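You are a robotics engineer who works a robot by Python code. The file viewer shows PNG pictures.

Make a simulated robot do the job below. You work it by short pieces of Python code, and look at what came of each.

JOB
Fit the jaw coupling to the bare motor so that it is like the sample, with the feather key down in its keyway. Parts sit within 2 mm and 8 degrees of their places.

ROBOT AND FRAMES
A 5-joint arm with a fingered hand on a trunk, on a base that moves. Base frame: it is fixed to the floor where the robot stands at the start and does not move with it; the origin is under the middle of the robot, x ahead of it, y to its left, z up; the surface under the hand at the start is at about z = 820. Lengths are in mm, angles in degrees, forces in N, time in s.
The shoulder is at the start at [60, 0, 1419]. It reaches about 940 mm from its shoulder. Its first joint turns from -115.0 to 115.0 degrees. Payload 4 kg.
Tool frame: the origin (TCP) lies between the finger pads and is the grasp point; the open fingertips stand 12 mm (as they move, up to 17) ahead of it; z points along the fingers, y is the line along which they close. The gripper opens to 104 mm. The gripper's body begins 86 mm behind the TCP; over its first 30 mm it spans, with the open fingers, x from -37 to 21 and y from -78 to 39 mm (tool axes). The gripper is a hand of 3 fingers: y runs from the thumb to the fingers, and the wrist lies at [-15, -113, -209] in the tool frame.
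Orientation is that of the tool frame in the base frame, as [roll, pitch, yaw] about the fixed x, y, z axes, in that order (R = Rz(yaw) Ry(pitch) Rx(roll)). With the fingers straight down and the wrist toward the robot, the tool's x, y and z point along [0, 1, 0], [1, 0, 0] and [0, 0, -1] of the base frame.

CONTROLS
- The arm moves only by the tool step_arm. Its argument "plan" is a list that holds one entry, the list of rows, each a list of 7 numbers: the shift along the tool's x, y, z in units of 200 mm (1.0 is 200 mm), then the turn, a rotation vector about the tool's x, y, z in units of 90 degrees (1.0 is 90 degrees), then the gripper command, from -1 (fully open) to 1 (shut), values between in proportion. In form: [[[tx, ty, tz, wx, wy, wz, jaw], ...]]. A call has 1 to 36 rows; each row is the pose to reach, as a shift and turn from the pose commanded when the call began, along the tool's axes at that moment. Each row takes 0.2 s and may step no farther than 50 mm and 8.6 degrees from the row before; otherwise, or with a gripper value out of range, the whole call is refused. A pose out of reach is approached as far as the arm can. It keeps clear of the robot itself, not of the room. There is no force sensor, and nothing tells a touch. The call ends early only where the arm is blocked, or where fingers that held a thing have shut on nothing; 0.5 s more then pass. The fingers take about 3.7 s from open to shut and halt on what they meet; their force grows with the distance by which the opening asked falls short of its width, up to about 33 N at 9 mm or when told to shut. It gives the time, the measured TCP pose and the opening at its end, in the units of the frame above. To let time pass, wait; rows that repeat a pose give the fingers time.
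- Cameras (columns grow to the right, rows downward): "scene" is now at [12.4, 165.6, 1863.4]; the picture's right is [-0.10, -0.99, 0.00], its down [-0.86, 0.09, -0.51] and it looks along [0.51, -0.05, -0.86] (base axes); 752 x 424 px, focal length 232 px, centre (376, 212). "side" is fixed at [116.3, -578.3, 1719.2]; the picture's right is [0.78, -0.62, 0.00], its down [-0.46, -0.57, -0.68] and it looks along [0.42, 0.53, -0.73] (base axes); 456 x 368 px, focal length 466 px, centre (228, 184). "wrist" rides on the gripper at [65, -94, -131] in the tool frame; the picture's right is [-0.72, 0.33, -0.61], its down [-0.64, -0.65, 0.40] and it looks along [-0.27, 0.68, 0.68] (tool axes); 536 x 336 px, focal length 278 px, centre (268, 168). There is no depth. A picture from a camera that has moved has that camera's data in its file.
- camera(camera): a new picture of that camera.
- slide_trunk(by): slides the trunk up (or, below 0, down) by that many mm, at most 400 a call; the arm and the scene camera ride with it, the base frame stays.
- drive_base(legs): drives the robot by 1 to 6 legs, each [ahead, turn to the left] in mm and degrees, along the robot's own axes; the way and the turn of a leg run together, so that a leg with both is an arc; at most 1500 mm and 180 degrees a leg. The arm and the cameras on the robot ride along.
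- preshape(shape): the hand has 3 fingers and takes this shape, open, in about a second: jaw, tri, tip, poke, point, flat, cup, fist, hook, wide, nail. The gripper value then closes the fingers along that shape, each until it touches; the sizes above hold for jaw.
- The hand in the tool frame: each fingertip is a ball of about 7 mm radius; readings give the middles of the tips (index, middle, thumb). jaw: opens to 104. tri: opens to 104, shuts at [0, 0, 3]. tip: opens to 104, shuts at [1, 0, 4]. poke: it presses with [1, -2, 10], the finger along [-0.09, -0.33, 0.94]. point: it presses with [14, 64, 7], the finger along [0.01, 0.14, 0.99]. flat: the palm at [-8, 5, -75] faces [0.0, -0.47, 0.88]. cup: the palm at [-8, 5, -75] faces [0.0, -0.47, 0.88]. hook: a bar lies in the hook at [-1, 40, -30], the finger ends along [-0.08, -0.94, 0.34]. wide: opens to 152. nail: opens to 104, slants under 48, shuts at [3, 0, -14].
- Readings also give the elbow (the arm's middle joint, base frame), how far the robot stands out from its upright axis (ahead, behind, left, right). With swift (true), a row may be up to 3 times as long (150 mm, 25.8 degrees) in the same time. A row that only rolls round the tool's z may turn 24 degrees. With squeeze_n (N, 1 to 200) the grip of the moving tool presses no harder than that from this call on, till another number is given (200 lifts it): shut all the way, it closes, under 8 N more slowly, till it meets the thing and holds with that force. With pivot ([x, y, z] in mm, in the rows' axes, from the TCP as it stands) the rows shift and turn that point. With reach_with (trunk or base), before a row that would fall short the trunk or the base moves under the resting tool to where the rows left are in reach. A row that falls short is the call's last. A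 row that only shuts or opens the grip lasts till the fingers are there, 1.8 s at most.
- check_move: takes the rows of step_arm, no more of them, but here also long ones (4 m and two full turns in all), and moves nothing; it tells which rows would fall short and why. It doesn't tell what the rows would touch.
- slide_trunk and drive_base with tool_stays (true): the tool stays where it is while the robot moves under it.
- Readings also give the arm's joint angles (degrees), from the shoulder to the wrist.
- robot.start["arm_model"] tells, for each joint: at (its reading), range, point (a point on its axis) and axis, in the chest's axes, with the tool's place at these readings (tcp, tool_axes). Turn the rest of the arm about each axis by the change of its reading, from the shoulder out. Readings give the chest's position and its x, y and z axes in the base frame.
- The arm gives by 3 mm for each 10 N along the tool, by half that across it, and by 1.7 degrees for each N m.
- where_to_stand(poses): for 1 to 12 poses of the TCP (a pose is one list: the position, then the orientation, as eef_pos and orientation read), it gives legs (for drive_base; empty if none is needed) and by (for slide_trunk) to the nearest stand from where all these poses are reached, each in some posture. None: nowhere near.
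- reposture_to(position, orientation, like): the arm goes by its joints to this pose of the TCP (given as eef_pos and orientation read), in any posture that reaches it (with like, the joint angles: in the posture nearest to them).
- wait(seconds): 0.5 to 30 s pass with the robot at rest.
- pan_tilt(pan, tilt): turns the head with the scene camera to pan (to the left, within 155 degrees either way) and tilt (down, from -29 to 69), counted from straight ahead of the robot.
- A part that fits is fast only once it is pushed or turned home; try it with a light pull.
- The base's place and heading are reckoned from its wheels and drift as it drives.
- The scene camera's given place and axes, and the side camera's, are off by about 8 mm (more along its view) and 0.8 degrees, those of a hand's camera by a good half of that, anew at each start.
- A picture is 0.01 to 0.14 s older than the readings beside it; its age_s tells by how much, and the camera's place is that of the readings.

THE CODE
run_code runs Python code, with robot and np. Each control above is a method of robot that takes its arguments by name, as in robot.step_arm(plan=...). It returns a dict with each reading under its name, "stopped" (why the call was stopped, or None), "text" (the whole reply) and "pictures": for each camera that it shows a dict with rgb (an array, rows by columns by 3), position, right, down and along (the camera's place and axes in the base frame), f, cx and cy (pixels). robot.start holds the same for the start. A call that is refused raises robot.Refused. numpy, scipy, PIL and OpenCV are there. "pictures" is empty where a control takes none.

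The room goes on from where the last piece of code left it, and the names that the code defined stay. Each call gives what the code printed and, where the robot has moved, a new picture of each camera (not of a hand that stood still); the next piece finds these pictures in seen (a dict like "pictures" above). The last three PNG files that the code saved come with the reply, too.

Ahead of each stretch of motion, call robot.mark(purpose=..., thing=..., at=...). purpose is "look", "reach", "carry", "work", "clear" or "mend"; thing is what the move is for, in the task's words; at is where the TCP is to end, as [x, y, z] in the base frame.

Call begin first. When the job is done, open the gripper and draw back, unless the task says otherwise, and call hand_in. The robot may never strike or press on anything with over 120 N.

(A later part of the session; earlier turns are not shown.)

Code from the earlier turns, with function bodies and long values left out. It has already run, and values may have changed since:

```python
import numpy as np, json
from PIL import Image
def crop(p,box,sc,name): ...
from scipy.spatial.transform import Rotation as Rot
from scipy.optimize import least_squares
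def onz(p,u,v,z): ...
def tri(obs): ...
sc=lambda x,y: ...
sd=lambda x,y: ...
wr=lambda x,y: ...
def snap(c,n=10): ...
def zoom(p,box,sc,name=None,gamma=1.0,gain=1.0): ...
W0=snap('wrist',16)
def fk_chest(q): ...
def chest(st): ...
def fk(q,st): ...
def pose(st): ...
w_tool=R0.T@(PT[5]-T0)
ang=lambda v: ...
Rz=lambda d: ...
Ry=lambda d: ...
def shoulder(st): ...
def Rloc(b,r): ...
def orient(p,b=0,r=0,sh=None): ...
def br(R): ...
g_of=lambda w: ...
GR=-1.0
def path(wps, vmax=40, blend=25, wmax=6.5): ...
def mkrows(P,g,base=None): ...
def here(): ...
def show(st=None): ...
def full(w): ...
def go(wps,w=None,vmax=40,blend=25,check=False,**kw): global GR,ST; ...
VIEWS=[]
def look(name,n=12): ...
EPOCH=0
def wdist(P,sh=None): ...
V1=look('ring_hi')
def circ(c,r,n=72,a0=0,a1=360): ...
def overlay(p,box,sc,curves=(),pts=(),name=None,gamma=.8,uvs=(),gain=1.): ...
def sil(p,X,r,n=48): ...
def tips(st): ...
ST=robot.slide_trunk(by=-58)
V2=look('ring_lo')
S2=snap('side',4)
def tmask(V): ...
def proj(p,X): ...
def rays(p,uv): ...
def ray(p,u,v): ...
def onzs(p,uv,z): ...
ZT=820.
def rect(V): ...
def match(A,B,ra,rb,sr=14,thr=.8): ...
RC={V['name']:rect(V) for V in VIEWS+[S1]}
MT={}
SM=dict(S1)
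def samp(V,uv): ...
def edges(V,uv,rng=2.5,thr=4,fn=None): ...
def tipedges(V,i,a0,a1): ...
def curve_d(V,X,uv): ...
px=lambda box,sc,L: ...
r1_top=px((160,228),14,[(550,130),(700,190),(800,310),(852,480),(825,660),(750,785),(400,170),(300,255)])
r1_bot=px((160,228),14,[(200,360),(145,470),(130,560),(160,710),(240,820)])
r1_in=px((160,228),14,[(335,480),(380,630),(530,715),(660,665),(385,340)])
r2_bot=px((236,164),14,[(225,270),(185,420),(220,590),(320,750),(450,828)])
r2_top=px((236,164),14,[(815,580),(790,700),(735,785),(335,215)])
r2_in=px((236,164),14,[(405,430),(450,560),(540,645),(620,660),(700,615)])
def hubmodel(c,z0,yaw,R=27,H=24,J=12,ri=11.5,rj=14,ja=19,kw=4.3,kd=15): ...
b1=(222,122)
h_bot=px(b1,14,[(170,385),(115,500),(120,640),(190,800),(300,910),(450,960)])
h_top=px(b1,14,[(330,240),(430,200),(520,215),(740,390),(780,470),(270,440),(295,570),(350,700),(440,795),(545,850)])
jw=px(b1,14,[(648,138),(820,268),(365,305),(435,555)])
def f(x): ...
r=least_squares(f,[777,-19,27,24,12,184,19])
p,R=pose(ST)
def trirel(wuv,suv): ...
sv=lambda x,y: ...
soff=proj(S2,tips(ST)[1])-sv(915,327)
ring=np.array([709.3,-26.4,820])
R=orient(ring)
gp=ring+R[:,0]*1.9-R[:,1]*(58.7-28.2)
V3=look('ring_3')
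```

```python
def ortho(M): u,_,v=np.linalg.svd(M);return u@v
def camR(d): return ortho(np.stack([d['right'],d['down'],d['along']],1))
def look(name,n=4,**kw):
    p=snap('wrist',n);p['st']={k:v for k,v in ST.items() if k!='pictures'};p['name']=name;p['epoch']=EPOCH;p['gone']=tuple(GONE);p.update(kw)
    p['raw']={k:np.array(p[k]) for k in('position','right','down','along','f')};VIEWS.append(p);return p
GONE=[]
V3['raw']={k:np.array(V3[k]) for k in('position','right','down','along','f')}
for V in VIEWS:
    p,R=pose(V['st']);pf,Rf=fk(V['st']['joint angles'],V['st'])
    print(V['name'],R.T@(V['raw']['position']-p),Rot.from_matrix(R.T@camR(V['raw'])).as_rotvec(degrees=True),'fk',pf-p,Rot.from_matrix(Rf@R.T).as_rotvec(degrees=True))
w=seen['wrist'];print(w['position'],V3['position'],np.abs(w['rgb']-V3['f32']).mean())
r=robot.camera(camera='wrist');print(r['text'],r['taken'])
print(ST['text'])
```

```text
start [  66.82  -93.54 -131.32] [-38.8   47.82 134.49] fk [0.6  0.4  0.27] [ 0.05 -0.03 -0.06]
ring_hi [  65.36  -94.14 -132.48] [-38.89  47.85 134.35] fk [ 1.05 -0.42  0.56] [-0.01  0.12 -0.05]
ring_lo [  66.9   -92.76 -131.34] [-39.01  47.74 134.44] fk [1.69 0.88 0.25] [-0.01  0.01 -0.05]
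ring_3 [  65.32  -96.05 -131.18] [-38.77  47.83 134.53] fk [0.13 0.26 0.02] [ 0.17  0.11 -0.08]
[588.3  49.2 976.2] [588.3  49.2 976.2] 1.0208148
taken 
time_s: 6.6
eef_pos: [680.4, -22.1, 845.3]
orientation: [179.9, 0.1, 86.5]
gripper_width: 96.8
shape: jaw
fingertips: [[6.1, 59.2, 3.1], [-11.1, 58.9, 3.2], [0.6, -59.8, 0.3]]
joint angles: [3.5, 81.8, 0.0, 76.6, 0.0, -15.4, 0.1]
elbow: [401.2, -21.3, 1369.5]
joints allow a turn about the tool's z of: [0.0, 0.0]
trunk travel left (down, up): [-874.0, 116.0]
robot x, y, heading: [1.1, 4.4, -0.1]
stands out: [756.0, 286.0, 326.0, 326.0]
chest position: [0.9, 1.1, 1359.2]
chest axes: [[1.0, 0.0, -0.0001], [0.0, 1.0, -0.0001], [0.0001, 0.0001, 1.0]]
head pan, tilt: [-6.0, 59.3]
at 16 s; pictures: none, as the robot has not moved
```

```python
from scipy.sparse import lil_matrix
rv=lambda d:Rot.from_rotvec(d,degrees=True).as_matrix()
lg=lambda M:Rot.from_matrix(M).as_rotvec(degrees=True)
CAL=dict(he=np.zeros(8),side=np.zeros(7),zt=0.,ep={})
def nominal():
    ts=[];Rs=[]
    for V in VIEWS:
        p,R=pose(V['st']);ts.append(R.T@(V['raw']['position']-p));Rs.append(R.T@camR(V['raw']))
    t=(np.sum(ts,0)+6*np.array([65,-94,-131.]))/(len(ts)+6)
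    return t,ortho(np.mean(Rs,0))
def prior(V,tn,Rn,fb):
    p,R=pose(V['st']);Rc=camR(V['raw'])@Rn.T;pf,Rf=fk(V['st']['joint angles'],V['st'])
    Rm=ortho(R+Rc+Rf);pc=V['raw']['position']-Rm@tn
    return (p+pc+.5*(pf-fb))/2.5,Rm
def setcam(V,p,R,he):
    Rc=R@HE_R;V['position']=p+R@HE_t;V['right'],V['down'],V['along']=Rc.T;V['f']=278.4+he[6];V['k1']=he[7]/100;V['p']=p;V['R']=R
def ep_apply(e,p,R):
    c=np.array([364,211,0.]);M=Rz(e[2]);return M@(p-c)+c+[e[0],e[1],0],M@R
EXTRA=[]  # (names of views, fn(views, params)->res)
XP={}
def BA(verbose=True):
    global HE_t,HE_R,ZT
    tn,Rn=nominal();fb=np.mean([fk(V['st']['joint angles'],V['st'])[0]-pose(V['st'])[0] for V in VIEWS],0)
    PR=[prior(V,tn,Rn,fb) for V in VIEWS];eps=sorted({V['epoch'] for V in VIEWS}-{0});nv=len(VIEWS)
    BY={V['name']:V for V in VIEWS};BY['side']=SM;o1=16+3*len(eps);o2=o1+6*nv;keys=list(XP)
    x0=np.r_[CAL['he'],CAL['side'],CAL['zt'],np.ravel([CAL['ep'].get(e,CAL['ep'].get(e-1,np.zeros(3))) for e in eps]),np.ravel([V.get('d',np.zeros(6)) for V in VIEWS]),[XP[k] for k in keys]]
    cache={}
    def setv(x,i):
        V=VIEWS[i];d=x[o1+6*i:o1+6*i+6];p,R=PR[i];p=p+d[:3];R=rv(d[3:])@R
        if V['epoch']: j=16+3*eps.index(V['epoch']);p,R=ep_apply(x[j:j+3],p,R)
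        setcam(V,p,R,x[:8]);V['d']=d.copy()
    def setall(x):
        global HE_t,HE_R
        HE_t=tn+x[:3];HE_R=rv(x[3:6])@Rn
        SM['position']=SM['raw']['position']+x[8:11];SM['right'],SM['down'],SM['along']=(rv(x[11:14])@camR(SM['raw'])).T;SM['k1']=x[14]/100
        for i in range(nv): setv(x,i)
    def mres(a,b,x):
        M=MT[a,b];d=(onzs(BY[a],M[:,:2],820+x[15])-onzs(BY[b],M[:,2:4],820+x[15]))[:,:2]
        return np.einsum('nij,nj->ni',M[:,4:8].reshape(-1,2,2),d).ravel()
    blocks=[({a,b},(lambda x,a=a,b=b:mres(a,b,x))) for a,b in MT]+[(set(n)|{'xp'},(lambda x,fn=fn:fn(dict(zip(keys,x[o2:]))))) for n,fn in EXTRA]
    sig=np.r_[[3,3,3,.3,.3,.3,1.,.5],[7,7,7,.6,.6,.6,1],2.,[10,10,1.5]*len(eps),[.35,.35,.35,.06,.06,.06]*nv,[1e3]*len(keys)]
    xm=np.r_[np.zeros(o2),x0[o2:]];x=x0.copy()
    for it in range(6):
        setall(x);r0=[fn(x) for _,fn in blocks];off=np.r_[0,np.cumsum([len(r) for r in r0])];J=np.zeros((off[-1],len(x)))
        for k in range(len(x)):
            y=x.copy();y[k]+=1e-3
            if k<o1: setall(y);nm=None
            elif k<o2:
                if k==o1:setall(x)
                i=(k-o1)//6;setv(y,i);nm=VIEWS[i]['name']
            else: nm='xp'
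            for j,(n,fn) in enumerate(blocks):
                if nm is None or nm in n: J[off[j]:off[j+1],k]=(fn(y)-r0[j])/1e-3
            if o1<=k<o2:setv(x,i)
        r=np.concatenate(r0);w=1/np.sqrt(1+(r/2)**2) if it>0 else 1/np.sqrt(1+(r/10)**2)
        if it>2:w=w*w
        Hs=(J.T*w)@J+np.diag(1/sig**2);dx=-np.linalg.solve(Hs,(J.T*w)@r+(x-xm)/sig**2);x=x+dx
    setall(x);sdv=np.sqrt(np.diag(np.linalg.inv(Hs)))
    CAL.update(he=x[:8],side=x[8:15],zt=x[15],ep={e:x[16+3*i:19+3*i] for i,e in enumerate(eps)});ZT=820+x[15];XP.update(zip(keys,x[o2:]))
    if verbose:
        print('rms',round(r.std(),2),'n',len(r),'he',x[:8],'sd',sdv[:8],'zt',round(ZT,2),round(sdv[15],2),'ep',CAL['ep'])
        print('last d',VIEWS[-1]['d'],'p',VIEWS[-1]['p'],'d rms',np.std([V['d'] for V in VIEWS],0))
        if keys:print({k:(round(float(v),2),round(float(s),2)) for k,v,s in zip(keys,x[o2:],sdv[o2:])})
def link(V,sr=12,nmax=4):
    RC[V['name']]=rect(V);m=RC[V['name']]['m']
    ov=sorted([((m&RC[B['name']]['m']).sum(),i) for i,B in enumerate(VIEWS) if B is not V and B['name'] in RC],reverse=True)
    for B in [VIEWS[i] for o,i in ov[:nmax] if o>3000]+[SM]:
        M=match(V,B,RC[V['name']],RC[B['name']],sr=sr,thr=.7 if B is SM else .8)
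        if len(M)>1: MT.pop((B['name'],V['name']),None);MT[V['name'],B['name']]=M;print(' ',B['name'],len(M),np.median(M[:,-2:],0),M[:,-2:].std(0))
def tipres(V,i,e,rad=6.5):
    def fn(P):
        X=V['p']+V['R']@np.array(V['st']['fingertips'][i]);return (proj(V,X)-e)/1.3
    return ([V['name']],fn)
EXTRA+=[tipres(V1,0,np.array([272.0,177.8])),tipres(V1,1,np.array([288.6,192.6])),tipres(V1,2,np.array([233.6,285.0]))]
link(V3,24);BA()
for V in VIEWS: print(V['name'],V['p'],V['d'])
```

```text
ring_hi 25 [2.18 0.14] [0.44 0.27]
  ring_lo 25 [1.79 0.23] [0.08 0.13]
  side 7 [8.2  0.71] [0.52 0.21]
rms 0.35 n 256 he [ 0.56  0.24 -1.3   0.13 -0.12 -0.13  0.18  0.  ] sd [0.95 1.   1.34 0.15 0.18 0.23 0.9  0.35] zt 818.93 1.39 ep {}
last d [ 0.02 -0.16 -0.01  0.01  0.    0.01] p [679.42 -22.2  845.15] d rms [0.15 0.11 0.09 0.02 0.   0.02]
start [278.87 183.07 955.86] [0. 0. 0. 0. 0. 0.]
ring_hi [660.28  -8.64 916.14] [ 0.2   0.14 -0.11  0.01  0.   -0.03]
ring_lo [660.26  -8.56 858.71] [-0.22  0.01  0.16 -0.03 -0.    0.03]
ring_3 [679.42 -22.2  845.15] [ 0.02 -0.16 -0.01  0.01  0.    0.01]
at 16 s; pictures: none, as the robot has not moved
```

```python
print(br(V3['R']))
CMD=np.array([*V3['p'],*br(V3['R'])[1:]])
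def cmdpose(): return CMD[:3].copy(),orient(CMD[:3],CMD[3],CMD[4])
SH=np.mean([shoulder(V['st']) for V in VIEWS],0)
def orient(p,b=0,r=0,sh=None):
    sh=SH if sh is None else sh
    L=Rloc(b,r);off=-(L@w_tool)[1];d=np.array(p[:2])-sh[:2]
    return Rz(ang(d)-np.degrees(np.arcsin(off/np.linalg.norm(d))))@L
def run(P,g,check=False,**kw):
    global ST,GR,CMD
    rows=mkrows(np.array(P),g,cmdpose())
    if check: print(len(rows),robot.check_move(plan=[rows])['text']);return
    ST=robot.step_arm(plan=[rows],**kw);GR=rows[-1][6];CMD=np.array(P[-1],float);show();print('err',pose(ST)[0]-CMD[:3])
def go(wps,w=None,vmax=40,blend=25,then=None,**kw):
    P=list(path([CMD]+[full(x) for x in wps],vmax,blend)) if wps else []
    g=[GR if w is None else g_of(w)]*len(P)
    for x in (then or []): P.append(P[-1] if P else CMD);g.append(g_of(x))
    run(P,g,**kw)
robot.mark(purpose='reach',thing='brass spacer ring',at=[678.5,-22.4,831.2])
go([(678.5,-22.4,831.2)],vmax=6,then=[0,0],squeeze_n=10)
V4=look('ring_grip',held=35);zoom(V4,(150,90,400,320),4.5,'a.png',.8);
```

```text
(np.float64(-3.5267481799281035), np.float64(0.05060117883456257), np.float64(5.245098877266339e-05))
t 22.8 stop stopped in row 7: the held thing left the tool; the commanded pose is now the measured one tcp [679.5 -22.9 831.3] psi,b,r [-3.6 -0.2  0. ] w 29.0 tips [[5.4, 38.9, 5.2], [-11.3, -2.1, 1.6], [0.8, -13.1, 0.2]] q [3.5, 84.0, 0.0, 74.4, 0.0, -15.2, 0.1] chest [0.8, 1.1, 1359.3] base [1.1, 4.4, -0.1]
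err [ 1.  -0.5  0.1]
at 23 s; pictures: scene, wrist, side, a.png
```

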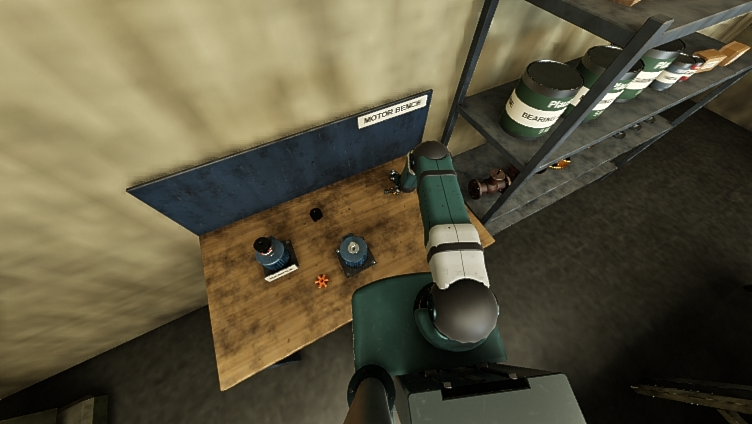

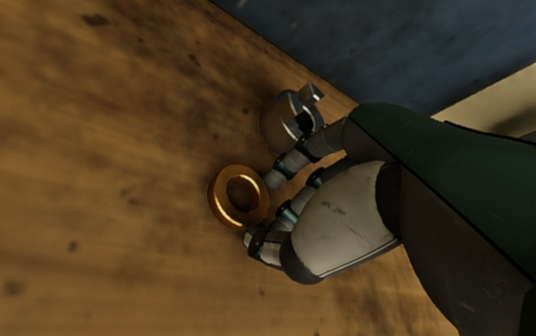

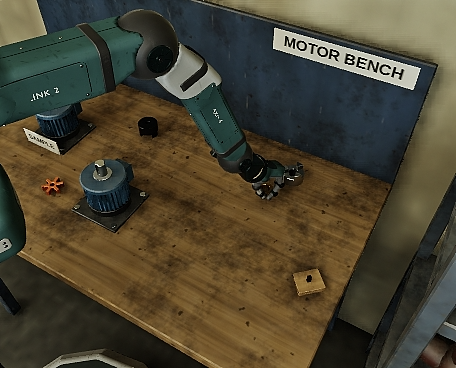

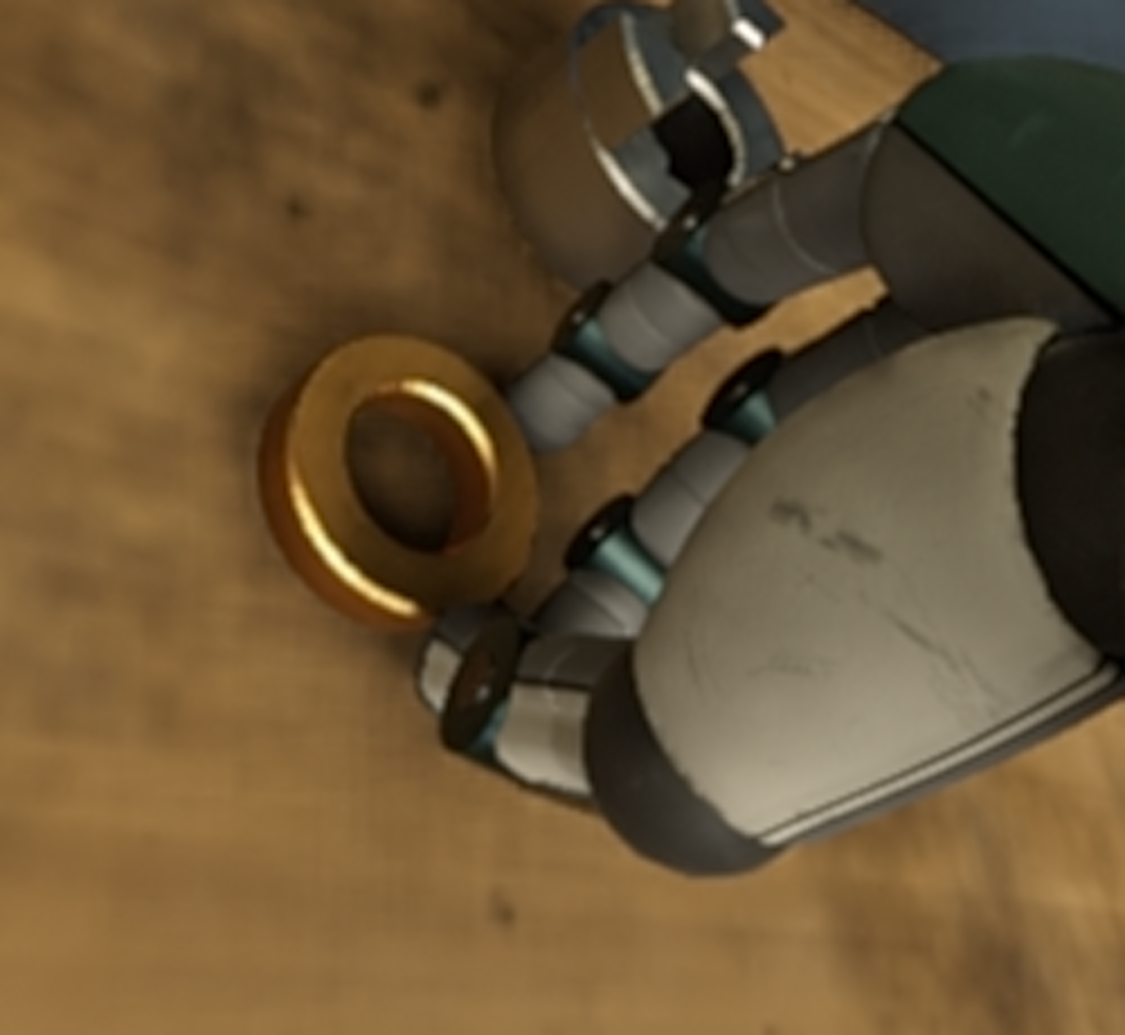

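```python
V4['maskpoly']=[[(190,150),(290,150),(290,250),(190,250)]]
link(V4);BA()
b=(150,90)
r4_top=px(b,4.5,[(390,335),(460,358),(520,430),(540,500),(520,575),(330,355)])
r4_bot=px(b,4.5,[(270,410),(258,465),(275,535),(325,600),(385,630)])
r4_in=px(b,4.5,[(345,450),(375,520),(435,553),(360,402)])
r3_top=px((170,90),5,[(595,600),(570,660),(590,530)]);r3_in=px((170,90),5,[(420,545),(450,598),(500,624),(535,608)]);r3_bot=px((170,90),5,[(331,535),(355,620),(410,680),(470,697)])
def f(x):
    c1=x[:2];c2=x[2:4];c4=x[4:6];ro,ri,h=x[6:];o=[]
    for V,c,t,bo,i in[(V1,c1,r1_top,r1_bot,r1_in),(V2,c2,r2_top,r2_bot,r2_in),(V3,c2,r3_top,r3_bot,r3_in),(V4,c4,r4_top,r4_bot,r4_in)]:
        o+=[curve_d(V,circ((*c,ZT+h),ro),t),curve_d(V,circ((*c,ZT),ro),bo),curve_d(V,circ((*c,ZT+h),ri),i)]
    return np.concatenate(o)
r=least_squares(f,[651,-11,707,-26,695,-3,19,11.5,8]);print(r.x,r.fun.std());ring=np.array([*r.x[4:6],ZT]);print(tips(ST))
overlay(V4,(170,70,400,300),4.5,[circ(ring+[0,0,r.x[8]],r.x[6]),circ(ring,r.x[6])]+hubmodel((777.7,-19.6),ZT,190.3,28.4,21.2,14.5,12.3,16,20),[(t,6.6) for t in tips(ST)],'a.png');
```

```text
ring_3 17 [-3.16  1.2 ] [0.25 0.22]
  ring_hi 17 [-0.98  1.32] [0.15 0.17]
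  ring_lo 17 [-1.33  1.37] [0.25 0.22]
  side 4 [5.18 1.95] [0.21 0.16]
rms 2.36 n 366 he [ 0.75  0.09 -0.96  0.1  -0.21 -0.05  0.75  0.18] sd [0.93 0.99 1.32 0.14 0.17 0.23 0.88 0.33] zt 818.95 1.35 ep {}
last d [-0.55  0.37 -0.27 -0.    0.01 -0.04] p [679.11 -22.66 831.45] d rms [0.31 0.23 0.21 0.02 0.01 0.03]
[652.08 -13.4  710.76 -27.95 690.6   -4.53  20.63  12.42   9.58] 0.5017779047447023
[array([718.64, -19.95, 825.96]), array([676.69, -34.05, 829.71]), array([666.48, -21.28, 831.15])]
at 23 s; pictures: a.png
```

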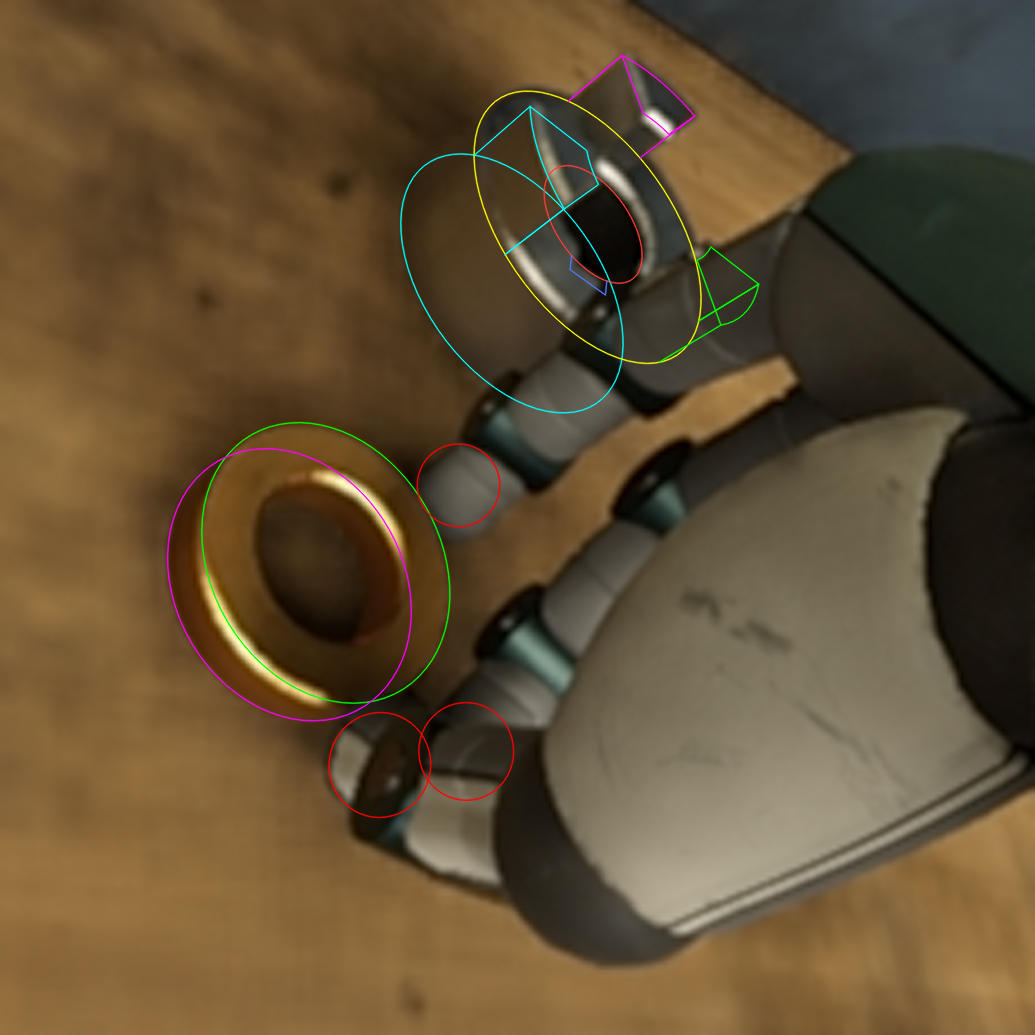

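```python
CK=('position','right','down','along','f','cx','cy','k1','st')
def mkrect(V):
    r=rect(V);r['cam']={k:V[k] for k in CK if k in V};RC[V['name']]=r
def link(V,sr=12,nmax=4):
    mkrect(V);m=RC[V['name']]['m']
    ov=sorted([((m&RC[B['name']]['m']).sum(),i) for i,B in enumerate(VIEWS) if B is not V and B['name'] in RC],reverse=True)
    for B in [VIEWS[i] for o,i in ov[:nmax] if o>3000]+[SM]:
        ra,rb=RC[V['name']],RC[B['name']]
        M=match(ra['cam'],rb['cam'],ra,rb,sr=sr,thr=.7 if B is SM else .8)
        if len(M)>1: MT.pop((B['name'],V['name']),None);MT[V['name'],B['name']]=M;print(' ',B['name'],len(M),np.median(M[:,-2:],0),M[:,-2:].std(0))
for V in VIEWS[:-1]+[SM]: mkrect(V)
link(V4);BA()
r=least_squares(f,[651,-11,707,-26,695,-3,19,11.5,8]);print(r.x,r.fun.std());ring=np.array([*r.x[4:6],ZT])
```

```text
ring_hi 18 [0.81 0.35] [0.33 0.2 ]
  ring_lo 18 [0.85 0.44] [0.38 0.19]
  ring_3 18 [0.87 0.44] [0.37 0.16]
  side 3 [0.71 0.45] [0.14 0.21]
rms 0.35 n 370 he [ 0.81 -0.13 -1.35  0.09 -0.18 -0.11  0.65 -0.02] sd [0.93 0.99 1.31 0.14 0.17 0.23 0.87 0.33] zt 818.38 1.35 ep {}
last d [-0.48  0.5   0.19  0.02 -0.01  0.01] p [679.18 -22.53 831.91] d rms [0.28 0.29 0.11 0.02 0.01 0.02]
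[652.22 -13.53 711.15 -28.02 691.45  -4.63  20.77  12.51   9.67] 0.4956543506070587
at 23 s; pictures: none, as the robot has not moved
```

```python
CMD=np.array([*V4['p'],*br(V4['R'])[1:]])
R=orient(ring);gp=np.array([691.0,-4.4,0])+R[:,0]*2.2;print(gp)
robot.mark(purpose='mend',thing='brass spacer ring',at=[float(gp[0]),float(gp[1]),831])
go([(679,-22.5,848,1),(gp[0],gp[1],848,2.5),(gp[0],gp[1],836,2.5)],w=52,vmax=6,blend=8)
V5=look('ring_5',held=40);link(V5);BA();overlay(V5,(190,150,340,310),6,[circ(ring+[0,0,9.7],20.7),circ(ring,20.7)],[(V5['p']+V5['R']@np.array(t),6.6) for t in ST['fingertips']],'a.png');print(tips(ST))
```

```text
[691.07  -2.2    0.  ]
t 25.6 stop None tcp [690.5  -3.2 835. ] psi,b,r [-1.57  2.3   0.16] w 50.2 tips [[6.0, 33.0, 3.8], [-11.7, 32.6, 4.1], [-0.5, -33.6, 2.7]] q [1.6, 84.5, 0.0, 73.5, 0.0, -17.4, 0.1] chest [0.9, 1.1, 1359.2] base [1.1, 4.4, -0.1]
err [-0.57 -1.   -1.  ]
  ring_hi 27 [ 0.04 -0.63] [0.18 0.19]
  ring_lo 27 [ 0.11 -0.61] [0.16 0.14]
  ring_3 22 [ 0.18 -0.64] [0.17 0.13]
  ring_grip 18 [-0.54 -1.02] [0.48 0.16]
  side 7 [ 0.02 -0.55] [0.2  0.15]
rms 0.37 n 572 he [ 0.61 -0.31 -1.51  0.08 -0.11 -0.11  0.64 -0.03] sd [0.91 0.98 1.28 0.13 0.16 0.22 0.85 0.31] zt 818.86 1.31 ep {}
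last d [-0.19 -0.15 -0.35  0.    0.04 -0.02] p [690.39  -2.68 834.39] d rms [0.27 0.28 0.21 0.02 0.02 0.02]
[array([723.79,   1.82, 832.54]), array([722.88, -15.86, 832.19]), array([657.04,  -2.7 , 830.95])]
at 26 s; pictures: scene, wrist, side, a.png
```

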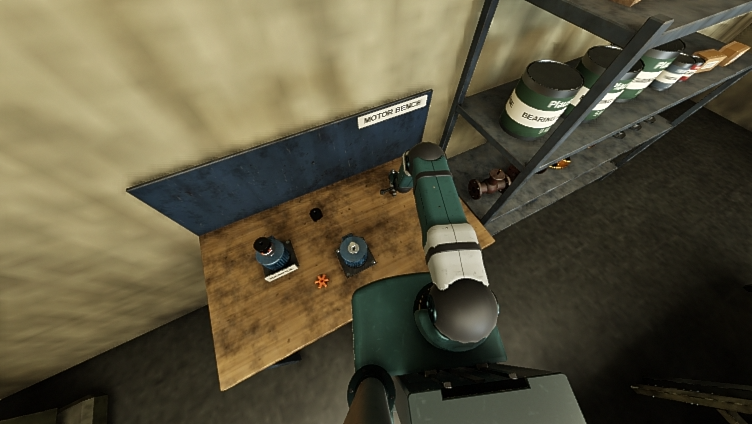

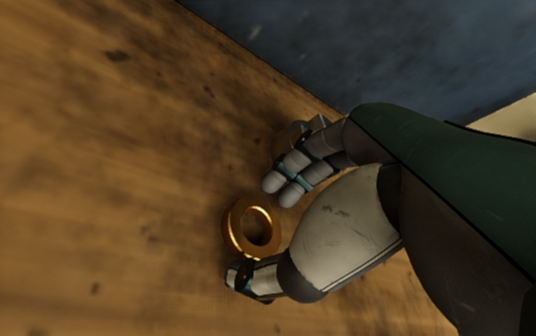

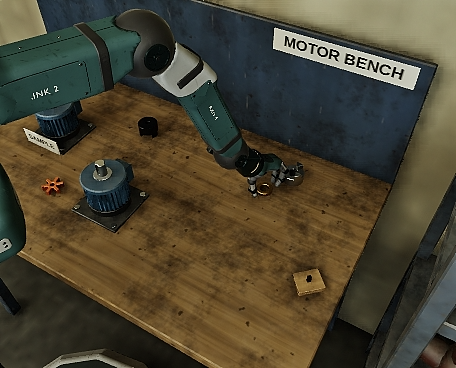

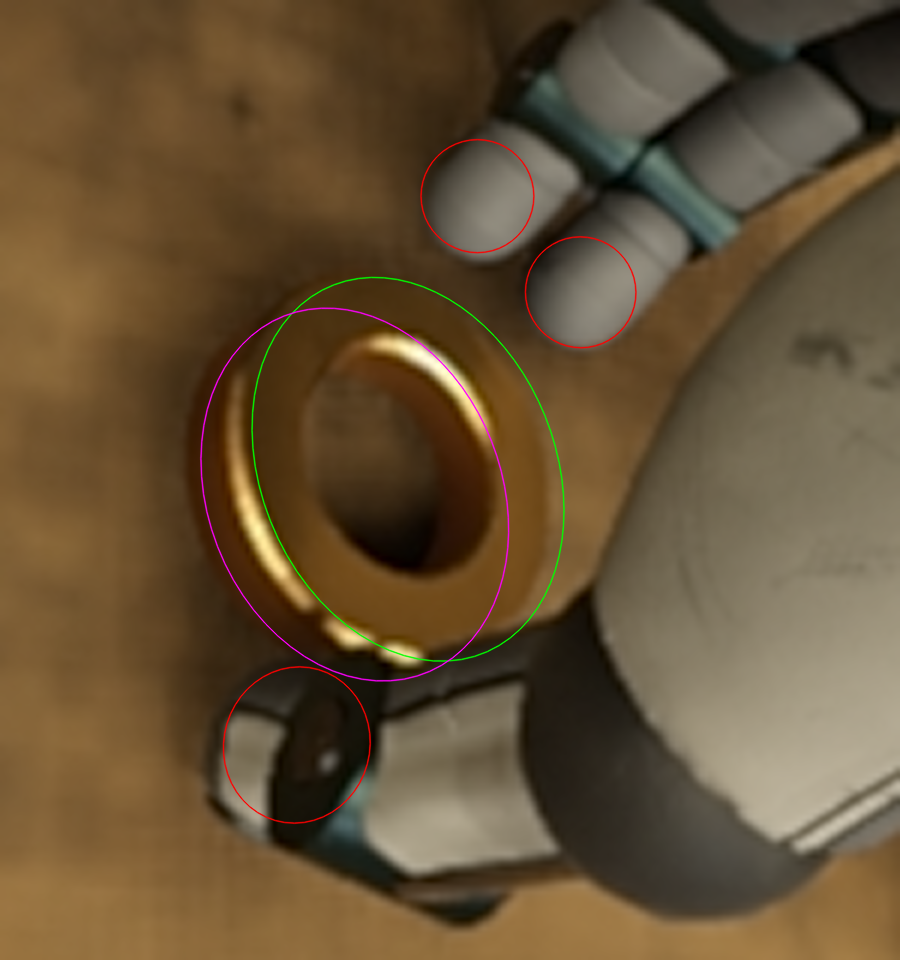

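```python
b=(190,150)
r5_top=px(b,6,[(548,500),(535,590),(530,420),(360,268)]);r5_bot=px(b,6,[(186,450),(205,360),(205,550),(265,635)]);r5_in=px(b,6,[(302,440),(335,530),(415,577),(470,560),(315,375)])
def f5(x): return np.r_[curve_d(V5,circ((*x,ZT+9.7),20.7),r5_top),curve_d(V5,circ((*x,ZT),20.7),r5_bot),curve_d(V5,circ((*x,ZT+9.7),12.5),r5_in)]
r=least_squares(f5,ring[:2]);ring=np.array([*r.x,ZT]);rel=V5['R'].T@(ring+[0,0,9]-V5['p']);print(ring,r.fun.std(),rel)
d=V5['R'][:,0]*(rel[0]+2.4)+V5['R'][:,1]*(rel[1]-.3)
tg=[CMD[0]+d[0],CMD[1]+d[1],832.4,1.4];print(tg)
go([tg],vmax=4,then=[0,0],squeeze_n=7)
V6=look('ring_6',held=40);zoom(V6,(190,150,340,310),6,'a.png',.8);print(tips(ST))
```

```text
[690.33  -2.43 818.86] 0.5061419522357685 [ 0.23 -0.34  6.52]
[np.float64(690.5108693181955), np.float64(0.4509528126987701), 832.4, 1.4]
t 28.2 stop None tcp [690.2  -0.2 833.4] psi,b,r [-1.37  1.5   0.16] w 35.3 tips [[5.7, 24.2, 4.2], [-10.8, 23.2, 3.8], [0.2, -26.7, 2.5]] q [1.4, 84.8, 0.0, 72.8, 0.0, -16.1, 0.0] chest [0.8, 1.2, 1359.2] base [1.1, 4.4, -0.1]
err [-0.31 -0.65  1.  ]
[array([714.64,   4.87, 829.84]), array([713.2 , -11.6 , 830.19]), array([663.59,   0.7 , 830.2 ])]
at 28 s; pictures: scene, wrist, side, a.png
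```

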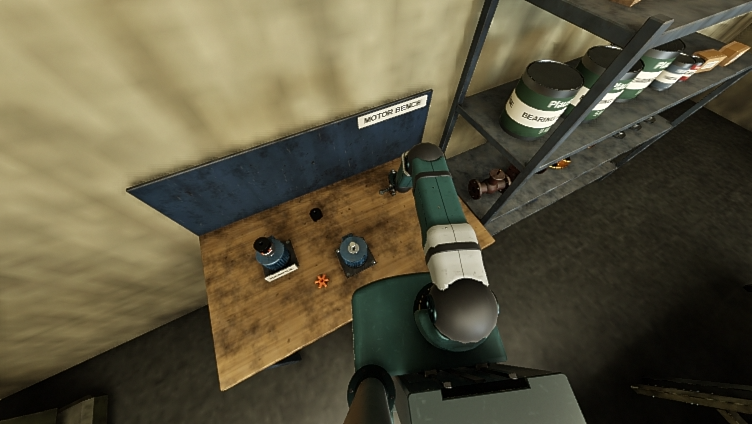

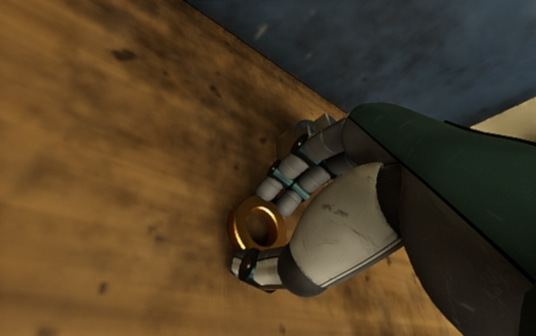

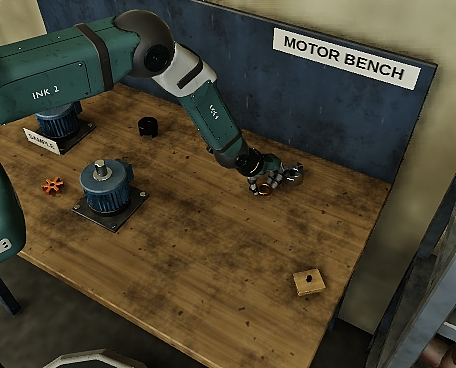

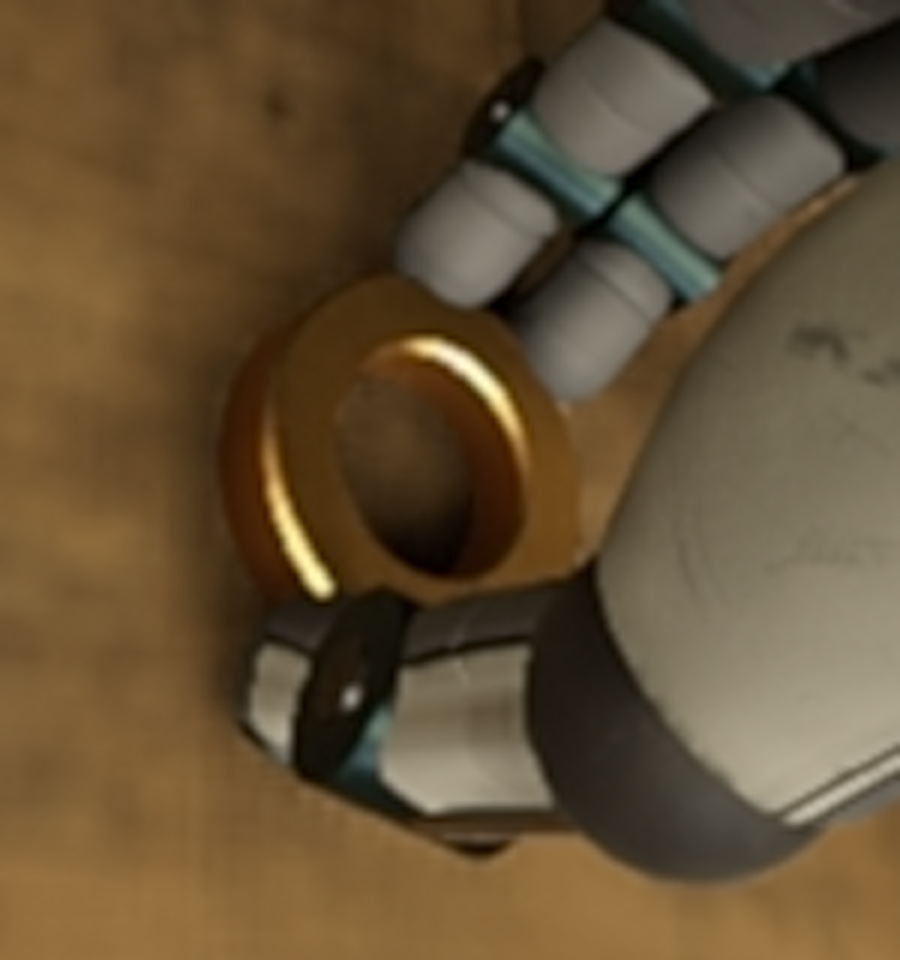

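```python
link(V6);BA();print([V6['p']+V6['R']@np.array(t) for t in ST['fingertips']],V5['p'],V4['p'])
```

```text
ring_hi 25 [ 0.78 -0.44] [0.15 0.17]
  ring_lo 25 [ 0.85 -0.44] [0.17 0.16]
  ring_5 25 [0.73 0.19] [0.08 0.11]
  ring_3 20 [ 0.95 -0.43] [0.17 0.12]
  side 7 [ 0.74 -0.46] [0.21 0.12]
rms 0.36 n 776 he [ 0.51 -0.22 -1.46  0.08 -0.11 -0.11  0.65 -0.06] sd [0.9  0.97 1.27 0.12 0.15 0.22 0.84 0.3 ] zt 819.11 1.29 ep {}
last d [ 0.01  0.01 -0.26 -0.03  0.01  0.  ] p [689.7    0.06 832.7 ] d rms [0.25 0.27 0.23 0.02 0.02 0.02]
[array([714.13,   5.16, 829.14]), array([712.71, -11.31, 829.5 ]), array([663.08,   0.92, 829.5 ])] [690.41  -2.71 834.51] [679.24 -22.55 832.19]
at 28 s; pictures: none, as the robot has not moved
```

```python
robot.mark(purpose='carry',thing='brass spacer ring',at=[363,212,940])
go([(CMD[0],CMD[1],848,1.4)],vmax=8)
V7=look('ring_7',held=45);link(V7);BA();Image.fromarray(np.hstack([zoom(V6,(210,170,320,290),6,None,.8),zoom(V7,(210,170,320,290),6,None,.8)])).save('a.png')
```

```text
t 29.5 stop None tcp [690.7  -0.4 848.9] psi,b,r [-1.37  1.5   0.16] w 35.4 tips [[5.7, 24.2, 4.2], [-10.8, 23.2, 3.8], [-1.3, -26.9, 3.9]] q [1.4, 82.2, 0.0, 75.3, 0.0, -16.0, 0.0] chest [1.0, 1.1, 1359.2] base [1.1, 4.4, -0.1]
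err [ 0.19 -0.85  0.9 ]
  ring_hi 27 [-0.31 -0.45] [0.15 0.22]
  ring_lo 24 [-0.26 -0.35] [0.18 0.19]
  ring_6 24 [-1.09  0.07] [0.22 0.15]
  ring_5 24 [-0.34  0.23] [0.28 0.12]
  side 9 [-0.28 -0.23] [0.18 0.22]
rms 0.36 n 992 he [ 0.5  -0.25 -1.6   0.11 -0.12 -0.09  0.76 -0.04] sd [0.89 0.97 1.26 0.12 0.15 0.21 0.83 0.3 ] zt 819.07 1.29 ep {}
last d [-0.22  0.12  0.3   0.01 -0.03  0.04] p [690.79   0.2  848.83] d rms [0.26 0.25 0.25 0.02 0.02 0.02]
at 29 s; pictures: scene, wrist, side, a.png
```

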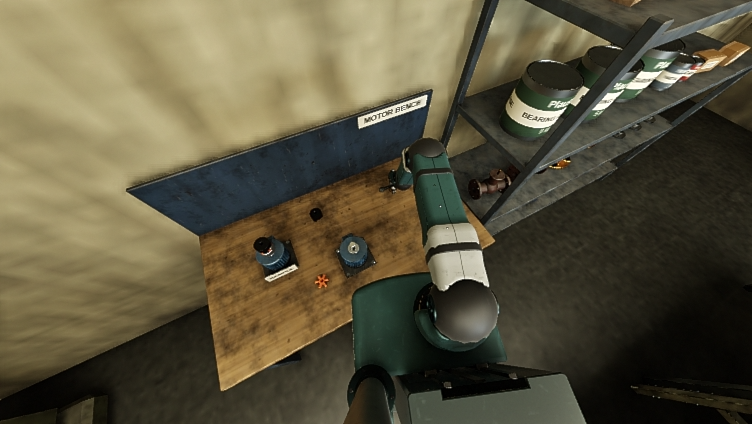

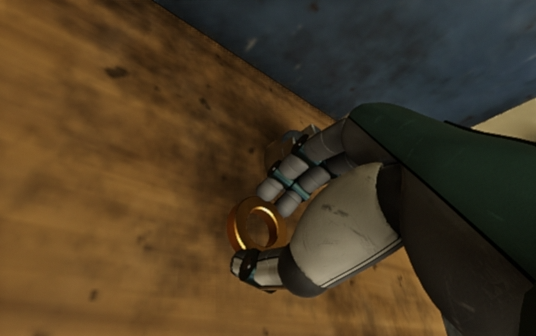

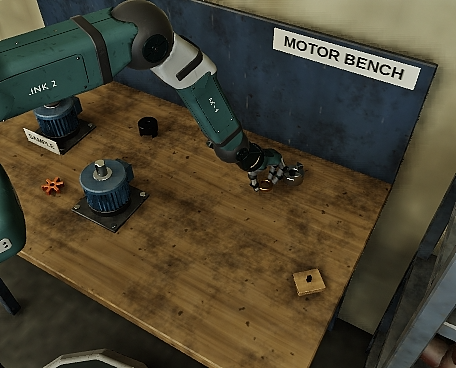

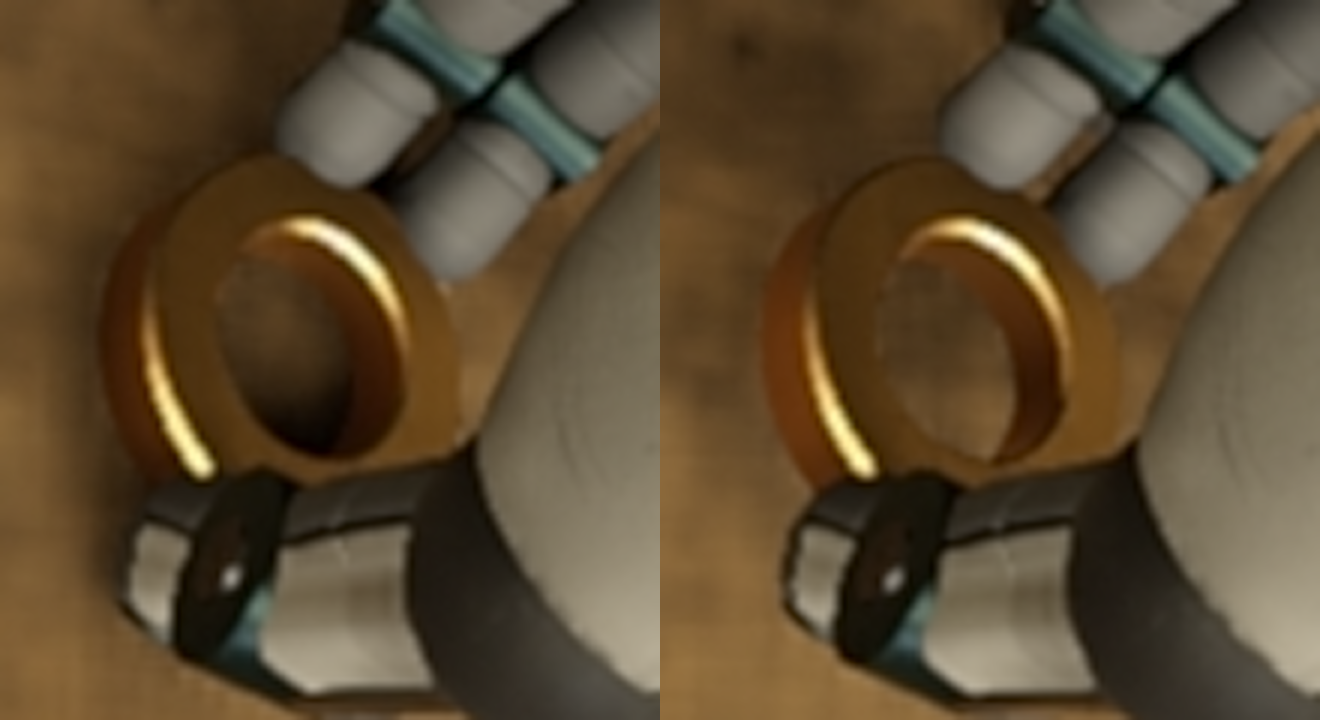

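```python
print(tri([(SM,99.75,162.75),(W0,290.8,181.2)]))
wp=[(680,8,900,1.4),(520,95,990,1.4),(392,182,992,1.4)];print(wdist(wp))
go(wp,vmax=28,blend=70)
V8=look('shaft_1',held=45);link(V8);BA();zoom(V8,(0,0,536,336),2.5,'a.png',.85);
```

```text
(array([359.25, 208.72, 962.89]), [array([-0.3, -0.7]), array([-0.1,  1.9])])
[560.52 385.76 304.37]
t 33.3 stop None tcp [390.8 179.5 993.1] psi,b,r [26.13  1.4  -0.48] w 35.7 tips [[5.7, 24.2, 4.2], [-10.8, 23.2, 3.8], [0.2, -26.7, 3.1]] q [-26.3, 48.8, 0.0, 140.8, 0.0, -48.0, -0.3] chest [0.9, 1.3, 1359.2] base [1.1, 4.4, -0.1]
err [-1.2 -2.5  1.1]
  start 21 [2.75 0.76] [0.47 0.12]
  side 7 [-1.85 -5.55] [0.17 0.73]
rms 0.36 n 1048 he [ 1.63 -0.73 -3.27  0.24 -0.08  0.24  0.42 -0.17] sd [0.66 0.78 0.83 0.07 0.1  0.12 0.73 0.24] zt 820.54 0.74 ep {}
last d [ 0.11 -0.11  0.06 -0.01 -0.03  0.01] p [390.98 180.   992.43] d rms [0.29 0.24 0.23 0.02 0.02 0.02]
at 33 s; pictures: scene, wrist, side, a.png
```

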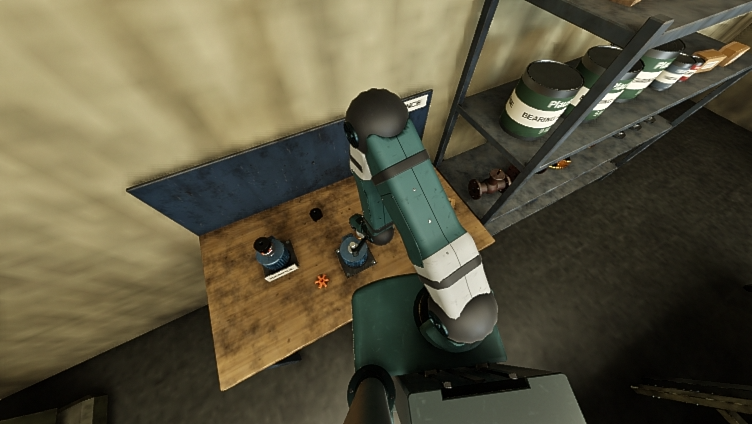

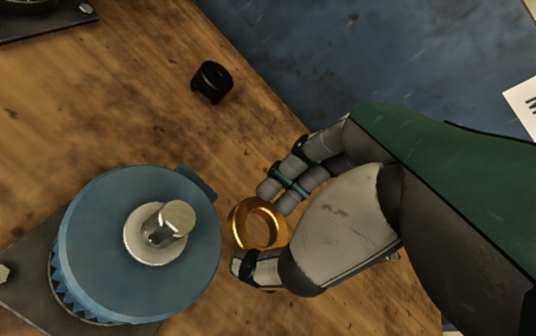

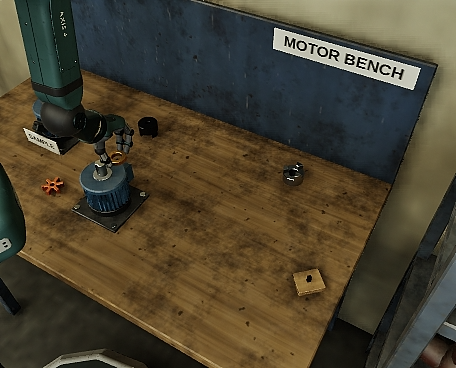

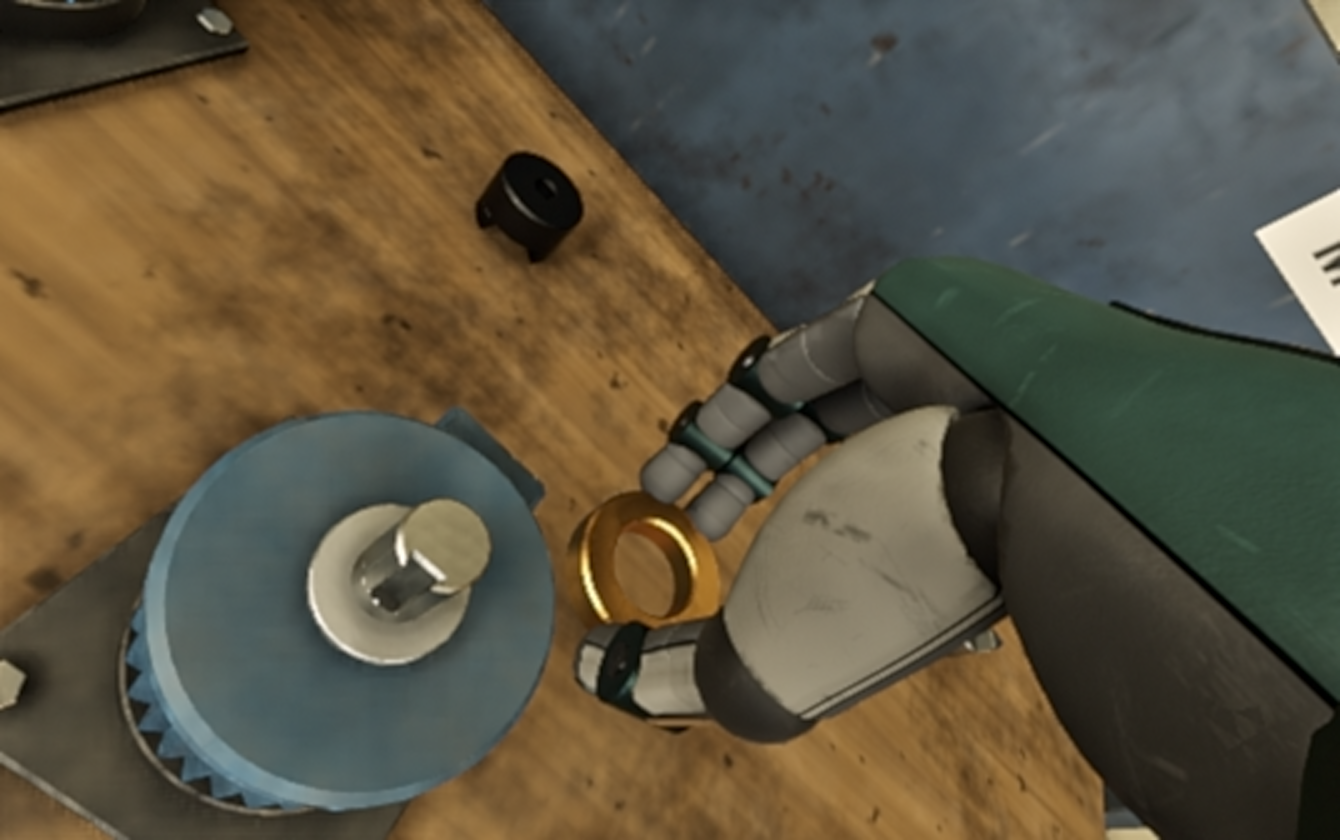

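```python
for V in [W0,SM,V1]: mkrect(V)
link(V8);link(V1);BA()
zoom(V8,(115,190,205,275),12,'a.png',.9);zoom(V8,(182,52,242,112),16,'b.png',.5);zoom(V8,(218,187,298,262),13,'c.png',.8);
```

```text
start 21 [-0.13 -0.13] [0.12 0.12]
  side 6 [-0.04 -0.13] [0.14 0.06]
  ring_lo 34 [ 0.64 -0.95] [0.23 0.34]
  ring_7 27 [ 0.82 -0.47] [0.28 0.41]
  ring_6 25 [-0.25 -0.43] [0.14 0.38]
  ring_5 27 [ 0.5  -0.29] [0.18 0.4 ]
  side 17 [0.03 0.05] [0.2 0.1]
rms 1.13 n 1040 he [ 1.34 -0.27 -2.06  0.21 -0.19  0.36  0.73 -0.41] sd [0.66 0.78 0.84 0.08 0.1  0.12 0.74 0.24] zt 820.75 0.73 ep {}
last d [ 0.13 -0.16  0.11  0.02 -0.01 -0.04] p [391.   179.95 992.48] d rms [0.28 0.27 0.34 0.03 0.04 0.03]
at 33 s; pictures: a.png, b.png, c.png
```

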